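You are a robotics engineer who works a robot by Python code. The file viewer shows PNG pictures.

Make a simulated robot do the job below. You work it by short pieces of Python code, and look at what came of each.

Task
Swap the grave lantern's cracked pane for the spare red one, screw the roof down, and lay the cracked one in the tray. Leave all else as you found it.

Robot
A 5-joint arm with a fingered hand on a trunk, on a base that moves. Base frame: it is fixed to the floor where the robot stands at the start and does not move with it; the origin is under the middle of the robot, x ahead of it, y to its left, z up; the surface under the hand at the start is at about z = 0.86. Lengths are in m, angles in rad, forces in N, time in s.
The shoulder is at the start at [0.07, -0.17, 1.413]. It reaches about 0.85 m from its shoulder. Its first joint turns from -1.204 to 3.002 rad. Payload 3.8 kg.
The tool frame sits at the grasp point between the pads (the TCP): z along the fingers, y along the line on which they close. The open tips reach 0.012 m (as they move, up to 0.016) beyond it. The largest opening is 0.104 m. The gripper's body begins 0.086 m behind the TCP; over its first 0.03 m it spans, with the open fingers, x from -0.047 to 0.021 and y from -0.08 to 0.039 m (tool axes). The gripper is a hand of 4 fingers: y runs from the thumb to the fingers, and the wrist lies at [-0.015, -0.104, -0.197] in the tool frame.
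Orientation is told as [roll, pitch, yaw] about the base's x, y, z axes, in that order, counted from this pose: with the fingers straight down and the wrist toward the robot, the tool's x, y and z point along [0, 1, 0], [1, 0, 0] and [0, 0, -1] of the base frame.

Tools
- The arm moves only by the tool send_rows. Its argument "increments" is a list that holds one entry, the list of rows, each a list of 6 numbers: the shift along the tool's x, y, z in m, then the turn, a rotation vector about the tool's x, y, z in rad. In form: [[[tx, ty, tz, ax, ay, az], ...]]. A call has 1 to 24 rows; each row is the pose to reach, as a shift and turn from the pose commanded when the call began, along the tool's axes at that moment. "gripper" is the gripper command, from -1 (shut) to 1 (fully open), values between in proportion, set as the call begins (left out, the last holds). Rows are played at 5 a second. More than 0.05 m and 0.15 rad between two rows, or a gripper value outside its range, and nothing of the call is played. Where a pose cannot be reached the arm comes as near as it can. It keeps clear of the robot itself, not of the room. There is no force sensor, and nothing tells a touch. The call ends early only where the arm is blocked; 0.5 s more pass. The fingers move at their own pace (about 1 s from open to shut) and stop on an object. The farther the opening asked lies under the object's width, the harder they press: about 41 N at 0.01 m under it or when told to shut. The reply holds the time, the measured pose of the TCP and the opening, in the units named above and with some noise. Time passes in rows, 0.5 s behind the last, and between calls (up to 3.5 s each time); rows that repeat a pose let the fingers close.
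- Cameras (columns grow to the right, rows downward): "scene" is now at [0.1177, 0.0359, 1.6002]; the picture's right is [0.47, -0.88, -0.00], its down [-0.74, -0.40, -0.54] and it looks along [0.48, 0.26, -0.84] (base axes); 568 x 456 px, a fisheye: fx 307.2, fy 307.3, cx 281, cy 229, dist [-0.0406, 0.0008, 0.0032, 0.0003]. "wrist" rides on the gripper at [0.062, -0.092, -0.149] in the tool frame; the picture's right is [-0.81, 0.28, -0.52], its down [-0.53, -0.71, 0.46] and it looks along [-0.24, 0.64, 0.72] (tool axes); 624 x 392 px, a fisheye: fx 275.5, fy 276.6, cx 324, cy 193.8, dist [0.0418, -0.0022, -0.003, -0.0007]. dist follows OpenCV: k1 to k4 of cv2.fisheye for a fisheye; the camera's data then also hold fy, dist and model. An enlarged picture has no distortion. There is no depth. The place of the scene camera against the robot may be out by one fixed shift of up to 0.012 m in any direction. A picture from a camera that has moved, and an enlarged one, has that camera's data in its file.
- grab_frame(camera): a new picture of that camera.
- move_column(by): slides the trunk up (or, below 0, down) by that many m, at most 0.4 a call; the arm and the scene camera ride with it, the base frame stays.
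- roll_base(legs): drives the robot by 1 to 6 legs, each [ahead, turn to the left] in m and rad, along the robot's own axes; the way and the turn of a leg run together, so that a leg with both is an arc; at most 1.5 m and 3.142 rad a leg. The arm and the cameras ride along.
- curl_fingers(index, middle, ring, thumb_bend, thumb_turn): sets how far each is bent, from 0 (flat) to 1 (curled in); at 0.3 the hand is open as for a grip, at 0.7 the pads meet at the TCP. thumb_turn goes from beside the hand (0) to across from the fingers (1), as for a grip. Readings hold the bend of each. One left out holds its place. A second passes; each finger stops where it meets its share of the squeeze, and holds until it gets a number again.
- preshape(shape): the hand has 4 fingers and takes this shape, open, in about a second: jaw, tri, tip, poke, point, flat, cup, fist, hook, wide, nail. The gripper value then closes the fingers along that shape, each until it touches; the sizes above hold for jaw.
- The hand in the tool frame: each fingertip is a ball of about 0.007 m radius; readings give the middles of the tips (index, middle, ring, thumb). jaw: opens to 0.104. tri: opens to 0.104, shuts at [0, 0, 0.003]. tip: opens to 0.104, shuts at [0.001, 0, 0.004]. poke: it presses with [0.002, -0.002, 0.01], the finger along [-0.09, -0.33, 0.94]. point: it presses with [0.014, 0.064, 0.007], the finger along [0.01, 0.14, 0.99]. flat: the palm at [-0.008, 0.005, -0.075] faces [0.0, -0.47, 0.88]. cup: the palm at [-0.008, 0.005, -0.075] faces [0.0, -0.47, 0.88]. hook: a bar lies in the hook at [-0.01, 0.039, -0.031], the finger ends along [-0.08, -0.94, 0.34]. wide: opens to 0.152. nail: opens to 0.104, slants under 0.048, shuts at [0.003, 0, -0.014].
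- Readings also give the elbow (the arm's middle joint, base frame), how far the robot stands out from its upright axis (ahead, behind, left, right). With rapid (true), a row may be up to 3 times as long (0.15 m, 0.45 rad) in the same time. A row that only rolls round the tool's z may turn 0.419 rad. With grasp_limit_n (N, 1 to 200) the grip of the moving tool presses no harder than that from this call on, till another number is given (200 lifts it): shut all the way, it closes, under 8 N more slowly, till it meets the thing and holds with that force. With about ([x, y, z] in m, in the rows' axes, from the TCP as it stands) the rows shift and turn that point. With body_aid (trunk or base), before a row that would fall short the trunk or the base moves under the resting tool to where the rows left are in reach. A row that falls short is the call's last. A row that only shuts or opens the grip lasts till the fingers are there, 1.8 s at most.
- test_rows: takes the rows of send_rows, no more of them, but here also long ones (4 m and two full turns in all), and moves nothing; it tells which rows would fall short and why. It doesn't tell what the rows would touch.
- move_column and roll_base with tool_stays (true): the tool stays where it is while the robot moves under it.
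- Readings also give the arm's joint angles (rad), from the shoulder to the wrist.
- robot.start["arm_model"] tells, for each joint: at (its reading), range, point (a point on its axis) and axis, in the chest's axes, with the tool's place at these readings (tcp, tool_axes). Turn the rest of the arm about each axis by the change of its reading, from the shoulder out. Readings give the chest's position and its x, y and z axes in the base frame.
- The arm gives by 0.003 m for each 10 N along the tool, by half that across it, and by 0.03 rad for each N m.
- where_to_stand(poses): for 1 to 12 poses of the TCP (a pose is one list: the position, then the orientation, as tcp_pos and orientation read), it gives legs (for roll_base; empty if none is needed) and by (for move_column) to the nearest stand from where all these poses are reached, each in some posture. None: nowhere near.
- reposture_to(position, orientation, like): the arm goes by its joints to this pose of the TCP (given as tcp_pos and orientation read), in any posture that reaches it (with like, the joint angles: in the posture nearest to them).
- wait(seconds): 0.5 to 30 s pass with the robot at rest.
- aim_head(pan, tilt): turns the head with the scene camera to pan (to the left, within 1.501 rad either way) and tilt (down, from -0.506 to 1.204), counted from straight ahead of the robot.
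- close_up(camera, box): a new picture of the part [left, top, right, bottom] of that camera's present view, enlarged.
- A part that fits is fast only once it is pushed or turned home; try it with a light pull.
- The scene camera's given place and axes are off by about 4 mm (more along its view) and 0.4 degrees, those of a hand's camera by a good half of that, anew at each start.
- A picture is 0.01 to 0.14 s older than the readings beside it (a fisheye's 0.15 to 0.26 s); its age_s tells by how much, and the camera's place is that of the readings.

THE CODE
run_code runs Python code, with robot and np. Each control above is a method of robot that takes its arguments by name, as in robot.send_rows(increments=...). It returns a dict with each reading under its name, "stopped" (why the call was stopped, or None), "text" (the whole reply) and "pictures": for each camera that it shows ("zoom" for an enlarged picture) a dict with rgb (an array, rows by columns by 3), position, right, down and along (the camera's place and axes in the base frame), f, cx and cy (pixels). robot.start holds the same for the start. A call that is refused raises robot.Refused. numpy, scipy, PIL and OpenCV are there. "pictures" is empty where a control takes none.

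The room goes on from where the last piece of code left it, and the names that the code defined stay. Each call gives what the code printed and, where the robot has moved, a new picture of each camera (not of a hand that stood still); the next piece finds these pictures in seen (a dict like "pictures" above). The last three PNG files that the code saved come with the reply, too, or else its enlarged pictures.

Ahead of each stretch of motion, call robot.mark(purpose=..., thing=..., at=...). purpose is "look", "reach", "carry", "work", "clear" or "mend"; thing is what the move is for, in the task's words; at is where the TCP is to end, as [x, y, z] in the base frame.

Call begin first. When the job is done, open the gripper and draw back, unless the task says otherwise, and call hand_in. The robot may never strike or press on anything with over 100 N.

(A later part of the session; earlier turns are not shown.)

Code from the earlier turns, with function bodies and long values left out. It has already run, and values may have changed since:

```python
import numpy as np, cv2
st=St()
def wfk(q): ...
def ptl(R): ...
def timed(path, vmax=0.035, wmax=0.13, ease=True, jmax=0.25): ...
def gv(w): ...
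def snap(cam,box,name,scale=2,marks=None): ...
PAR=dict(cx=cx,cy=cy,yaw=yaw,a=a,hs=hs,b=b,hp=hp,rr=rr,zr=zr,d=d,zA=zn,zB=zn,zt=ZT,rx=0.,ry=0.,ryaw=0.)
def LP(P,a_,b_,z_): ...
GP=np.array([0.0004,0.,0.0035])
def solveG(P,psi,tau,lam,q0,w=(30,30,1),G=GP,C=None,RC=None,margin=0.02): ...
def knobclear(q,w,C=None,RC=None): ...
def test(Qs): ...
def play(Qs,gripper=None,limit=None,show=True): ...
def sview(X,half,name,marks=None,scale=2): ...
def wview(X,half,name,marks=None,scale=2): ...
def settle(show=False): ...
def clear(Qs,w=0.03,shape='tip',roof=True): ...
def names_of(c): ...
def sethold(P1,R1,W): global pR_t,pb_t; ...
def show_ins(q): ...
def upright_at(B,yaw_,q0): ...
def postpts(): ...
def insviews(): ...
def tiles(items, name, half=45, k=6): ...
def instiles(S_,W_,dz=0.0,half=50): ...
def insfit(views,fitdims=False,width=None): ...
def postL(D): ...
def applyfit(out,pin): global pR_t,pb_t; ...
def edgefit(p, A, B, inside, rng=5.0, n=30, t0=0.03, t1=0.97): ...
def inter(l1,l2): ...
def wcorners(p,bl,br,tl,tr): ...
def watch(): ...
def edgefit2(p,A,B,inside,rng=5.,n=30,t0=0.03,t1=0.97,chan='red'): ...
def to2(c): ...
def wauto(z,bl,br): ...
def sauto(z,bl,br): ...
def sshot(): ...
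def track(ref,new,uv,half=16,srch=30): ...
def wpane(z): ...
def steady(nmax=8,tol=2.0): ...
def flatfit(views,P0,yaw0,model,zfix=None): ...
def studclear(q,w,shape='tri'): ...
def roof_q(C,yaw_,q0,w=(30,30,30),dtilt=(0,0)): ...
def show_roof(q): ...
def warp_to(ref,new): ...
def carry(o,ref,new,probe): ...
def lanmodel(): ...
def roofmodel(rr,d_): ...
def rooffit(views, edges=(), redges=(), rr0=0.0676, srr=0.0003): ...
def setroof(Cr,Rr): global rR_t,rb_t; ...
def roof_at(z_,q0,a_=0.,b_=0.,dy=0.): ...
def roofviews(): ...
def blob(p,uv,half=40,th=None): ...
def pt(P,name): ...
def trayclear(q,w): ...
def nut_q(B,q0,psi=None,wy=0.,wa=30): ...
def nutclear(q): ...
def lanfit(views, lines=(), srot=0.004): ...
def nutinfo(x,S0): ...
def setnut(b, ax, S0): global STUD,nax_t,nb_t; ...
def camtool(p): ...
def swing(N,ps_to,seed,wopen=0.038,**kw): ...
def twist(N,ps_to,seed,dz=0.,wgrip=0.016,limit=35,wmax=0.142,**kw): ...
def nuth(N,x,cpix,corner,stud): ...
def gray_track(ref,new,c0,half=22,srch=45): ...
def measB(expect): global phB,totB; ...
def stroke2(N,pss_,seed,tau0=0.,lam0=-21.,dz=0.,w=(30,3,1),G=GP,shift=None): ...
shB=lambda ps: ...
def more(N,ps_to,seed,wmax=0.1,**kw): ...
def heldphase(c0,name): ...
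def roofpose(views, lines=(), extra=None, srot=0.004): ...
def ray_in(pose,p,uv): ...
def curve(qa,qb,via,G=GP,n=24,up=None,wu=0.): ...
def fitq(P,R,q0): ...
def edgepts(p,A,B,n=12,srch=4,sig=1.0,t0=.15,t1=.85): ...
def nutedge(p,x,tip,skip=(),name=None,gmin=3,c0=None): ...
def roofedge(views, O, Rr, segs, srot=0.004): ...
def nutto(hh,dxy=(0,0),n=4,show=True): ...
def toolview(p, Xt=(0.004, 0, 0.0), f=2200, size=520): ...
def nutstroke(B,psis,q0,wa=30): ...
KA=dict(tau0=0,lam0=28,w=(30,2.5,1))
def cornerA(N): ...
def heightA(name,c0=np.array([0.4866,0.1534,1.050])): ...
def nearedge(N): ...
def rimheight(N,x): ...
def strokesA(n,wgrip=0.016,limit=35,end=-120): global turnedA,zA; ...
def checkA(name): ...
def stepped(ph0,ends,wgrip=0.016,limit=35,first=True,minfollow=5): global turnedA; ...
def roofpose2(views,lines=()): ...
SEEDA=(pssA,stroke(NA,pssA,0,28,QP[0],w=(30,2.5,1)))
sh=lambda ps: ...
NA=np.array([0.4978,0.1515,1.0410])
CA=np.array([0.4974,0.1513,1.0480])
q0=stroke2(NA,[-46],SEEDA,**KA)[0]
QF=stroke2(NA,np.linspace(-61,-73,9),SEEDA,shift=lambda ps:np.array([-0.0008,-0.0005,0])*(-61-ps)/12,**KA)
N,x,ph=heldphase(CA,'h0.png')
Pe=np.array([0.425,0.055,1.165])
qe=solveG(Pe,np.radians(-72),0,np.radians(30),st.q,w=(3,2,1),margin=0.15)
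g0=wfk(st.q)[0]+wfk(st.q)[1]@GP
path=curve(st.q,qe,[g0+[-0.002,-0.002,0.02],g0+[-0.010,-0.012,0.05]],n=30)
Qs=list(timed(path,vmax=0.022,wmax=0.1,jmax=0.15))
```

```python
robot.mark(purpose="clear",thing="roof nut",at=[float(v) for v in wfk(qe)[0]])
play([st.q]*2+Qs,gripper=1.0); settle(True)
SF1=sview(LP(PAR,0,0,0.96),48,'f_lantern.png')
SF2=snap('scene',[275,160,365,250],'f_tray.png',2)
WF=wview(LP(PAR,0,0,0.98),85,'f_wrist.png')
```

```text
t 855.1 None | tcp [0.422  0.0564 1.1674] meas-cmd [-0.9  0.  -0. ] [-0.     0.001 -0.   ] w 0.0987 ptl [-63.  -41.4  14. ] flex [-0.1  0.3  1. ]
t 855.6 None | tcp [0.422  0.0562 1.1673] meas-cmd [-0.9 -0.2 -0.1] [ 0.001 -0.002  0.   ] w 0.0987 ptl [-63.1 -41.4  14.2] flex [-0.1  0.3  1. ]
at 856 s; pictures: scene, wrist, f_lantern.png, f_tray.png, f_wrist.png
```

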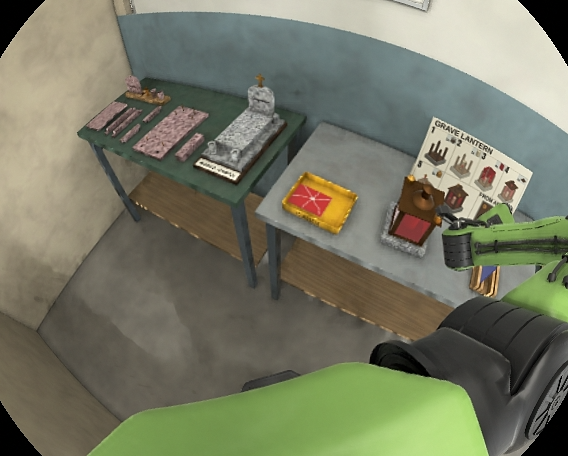

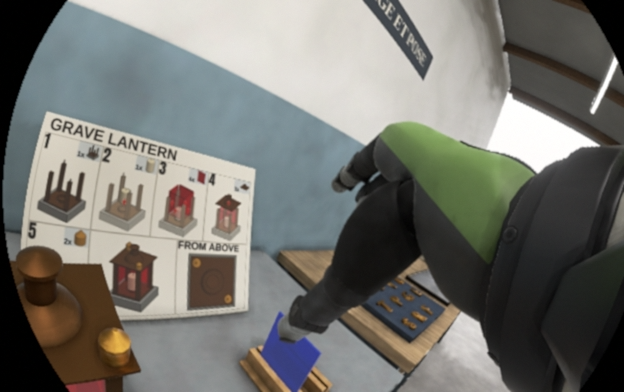

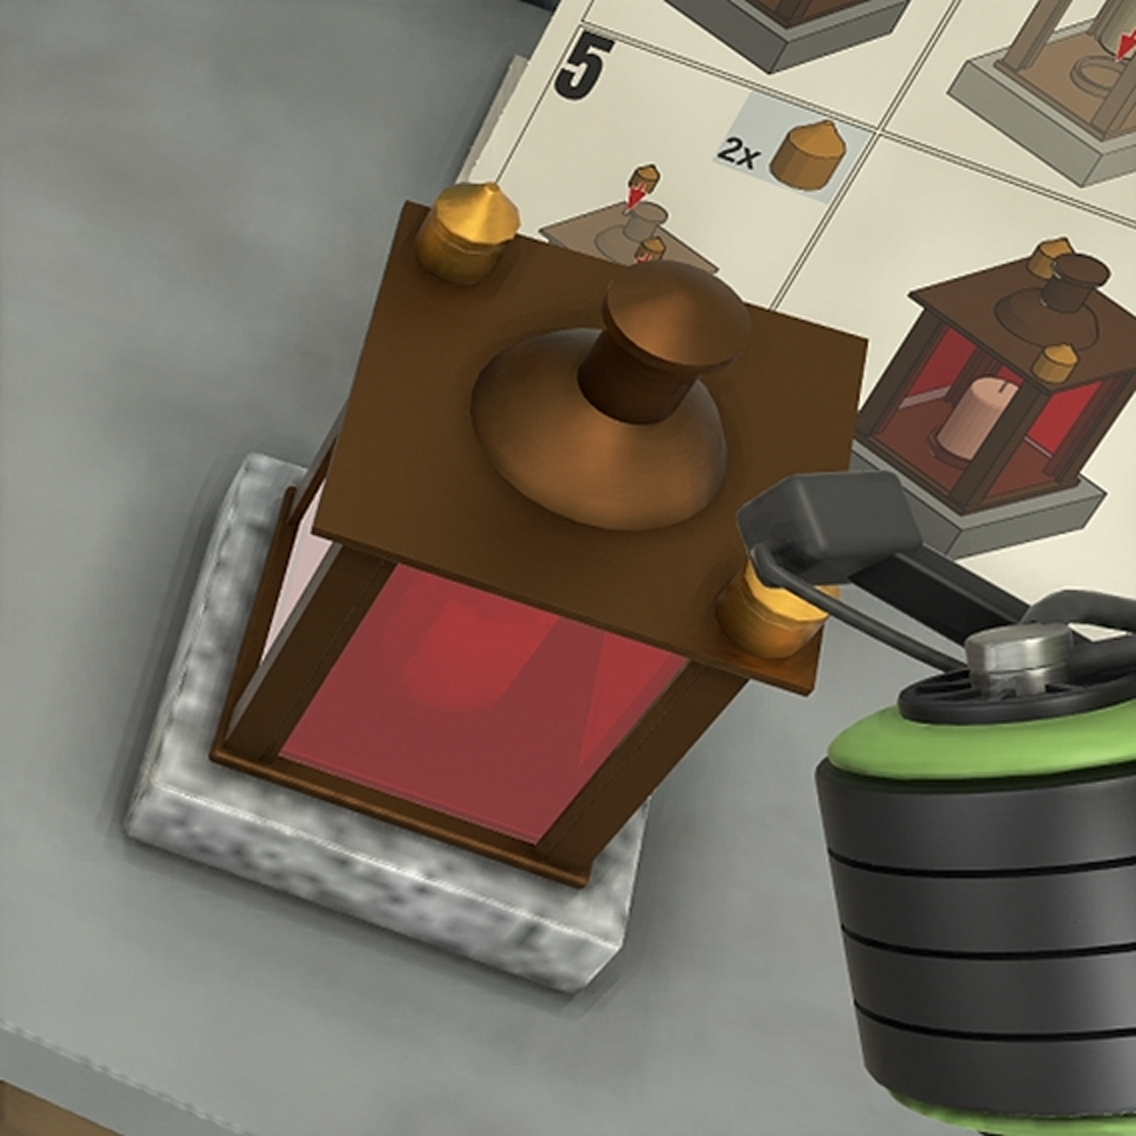

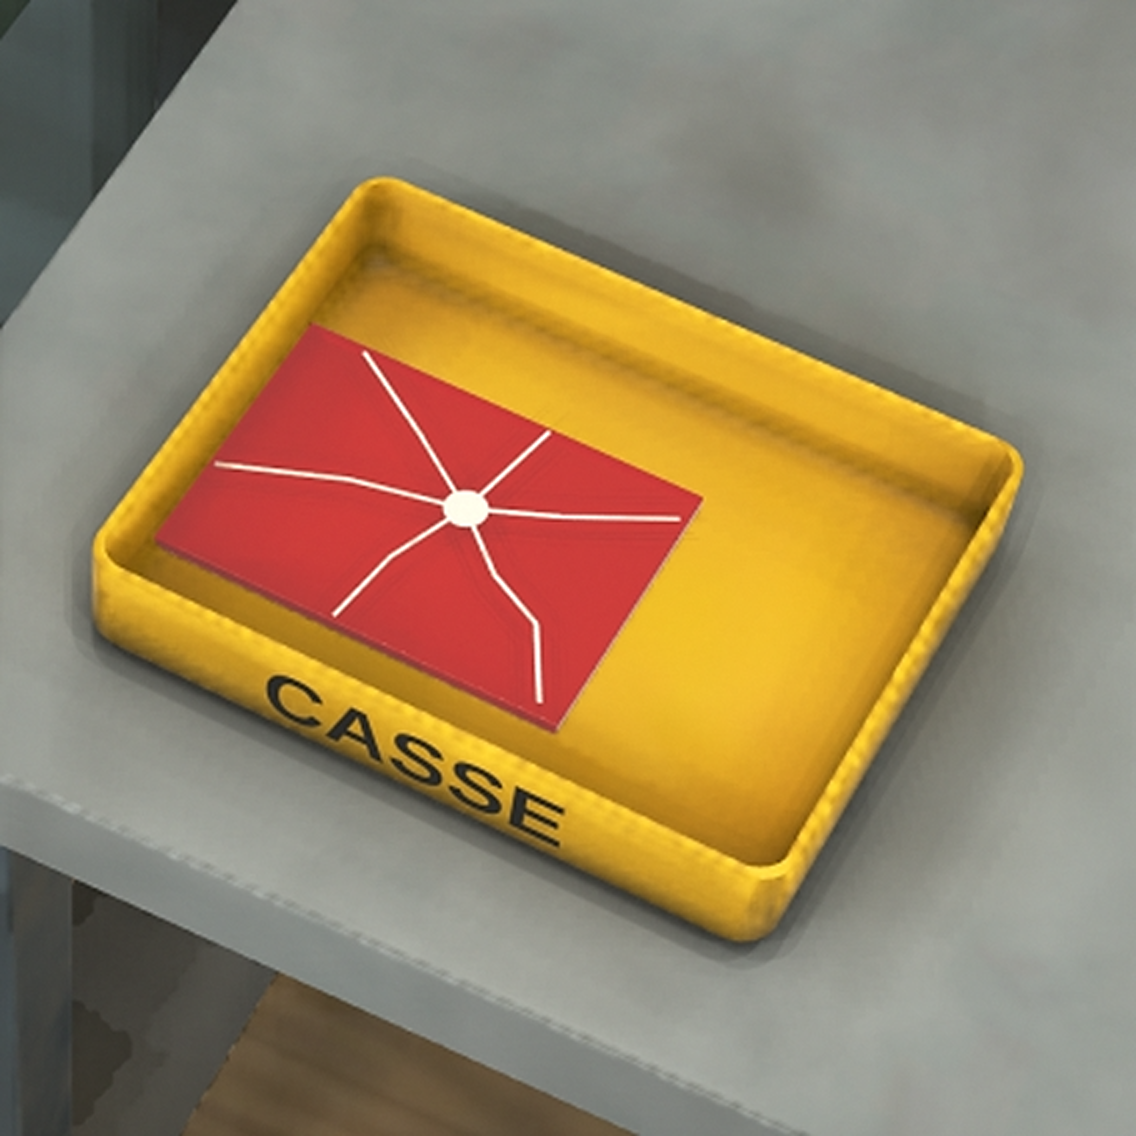

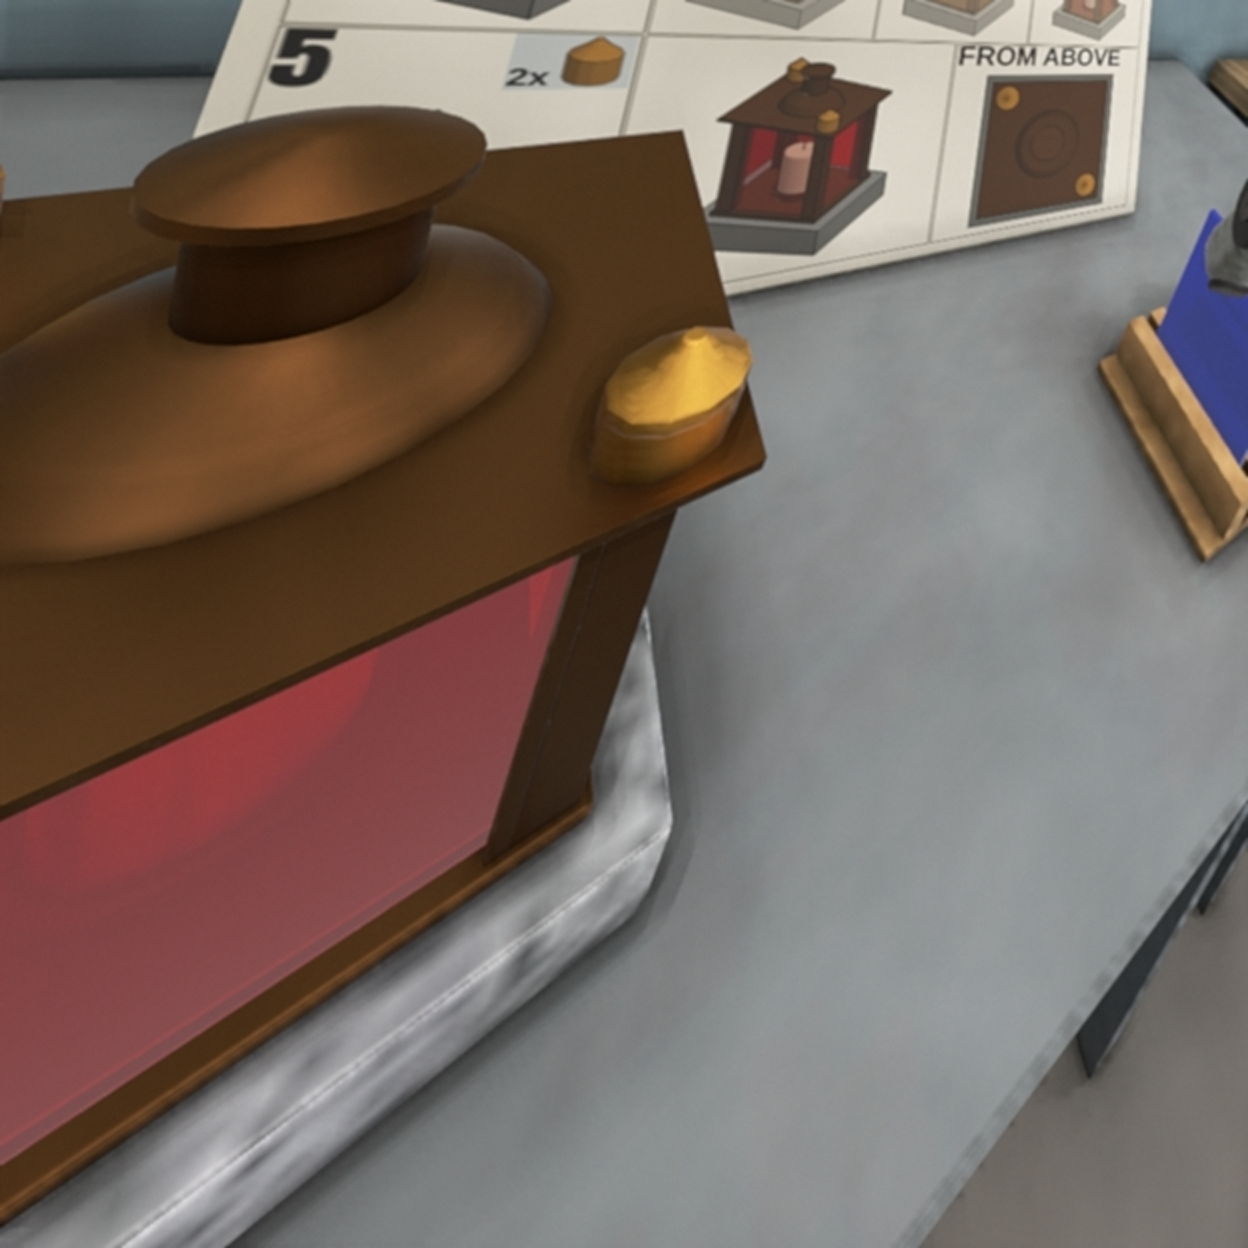

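Request:
hand_in()

```text
Handed in.
```

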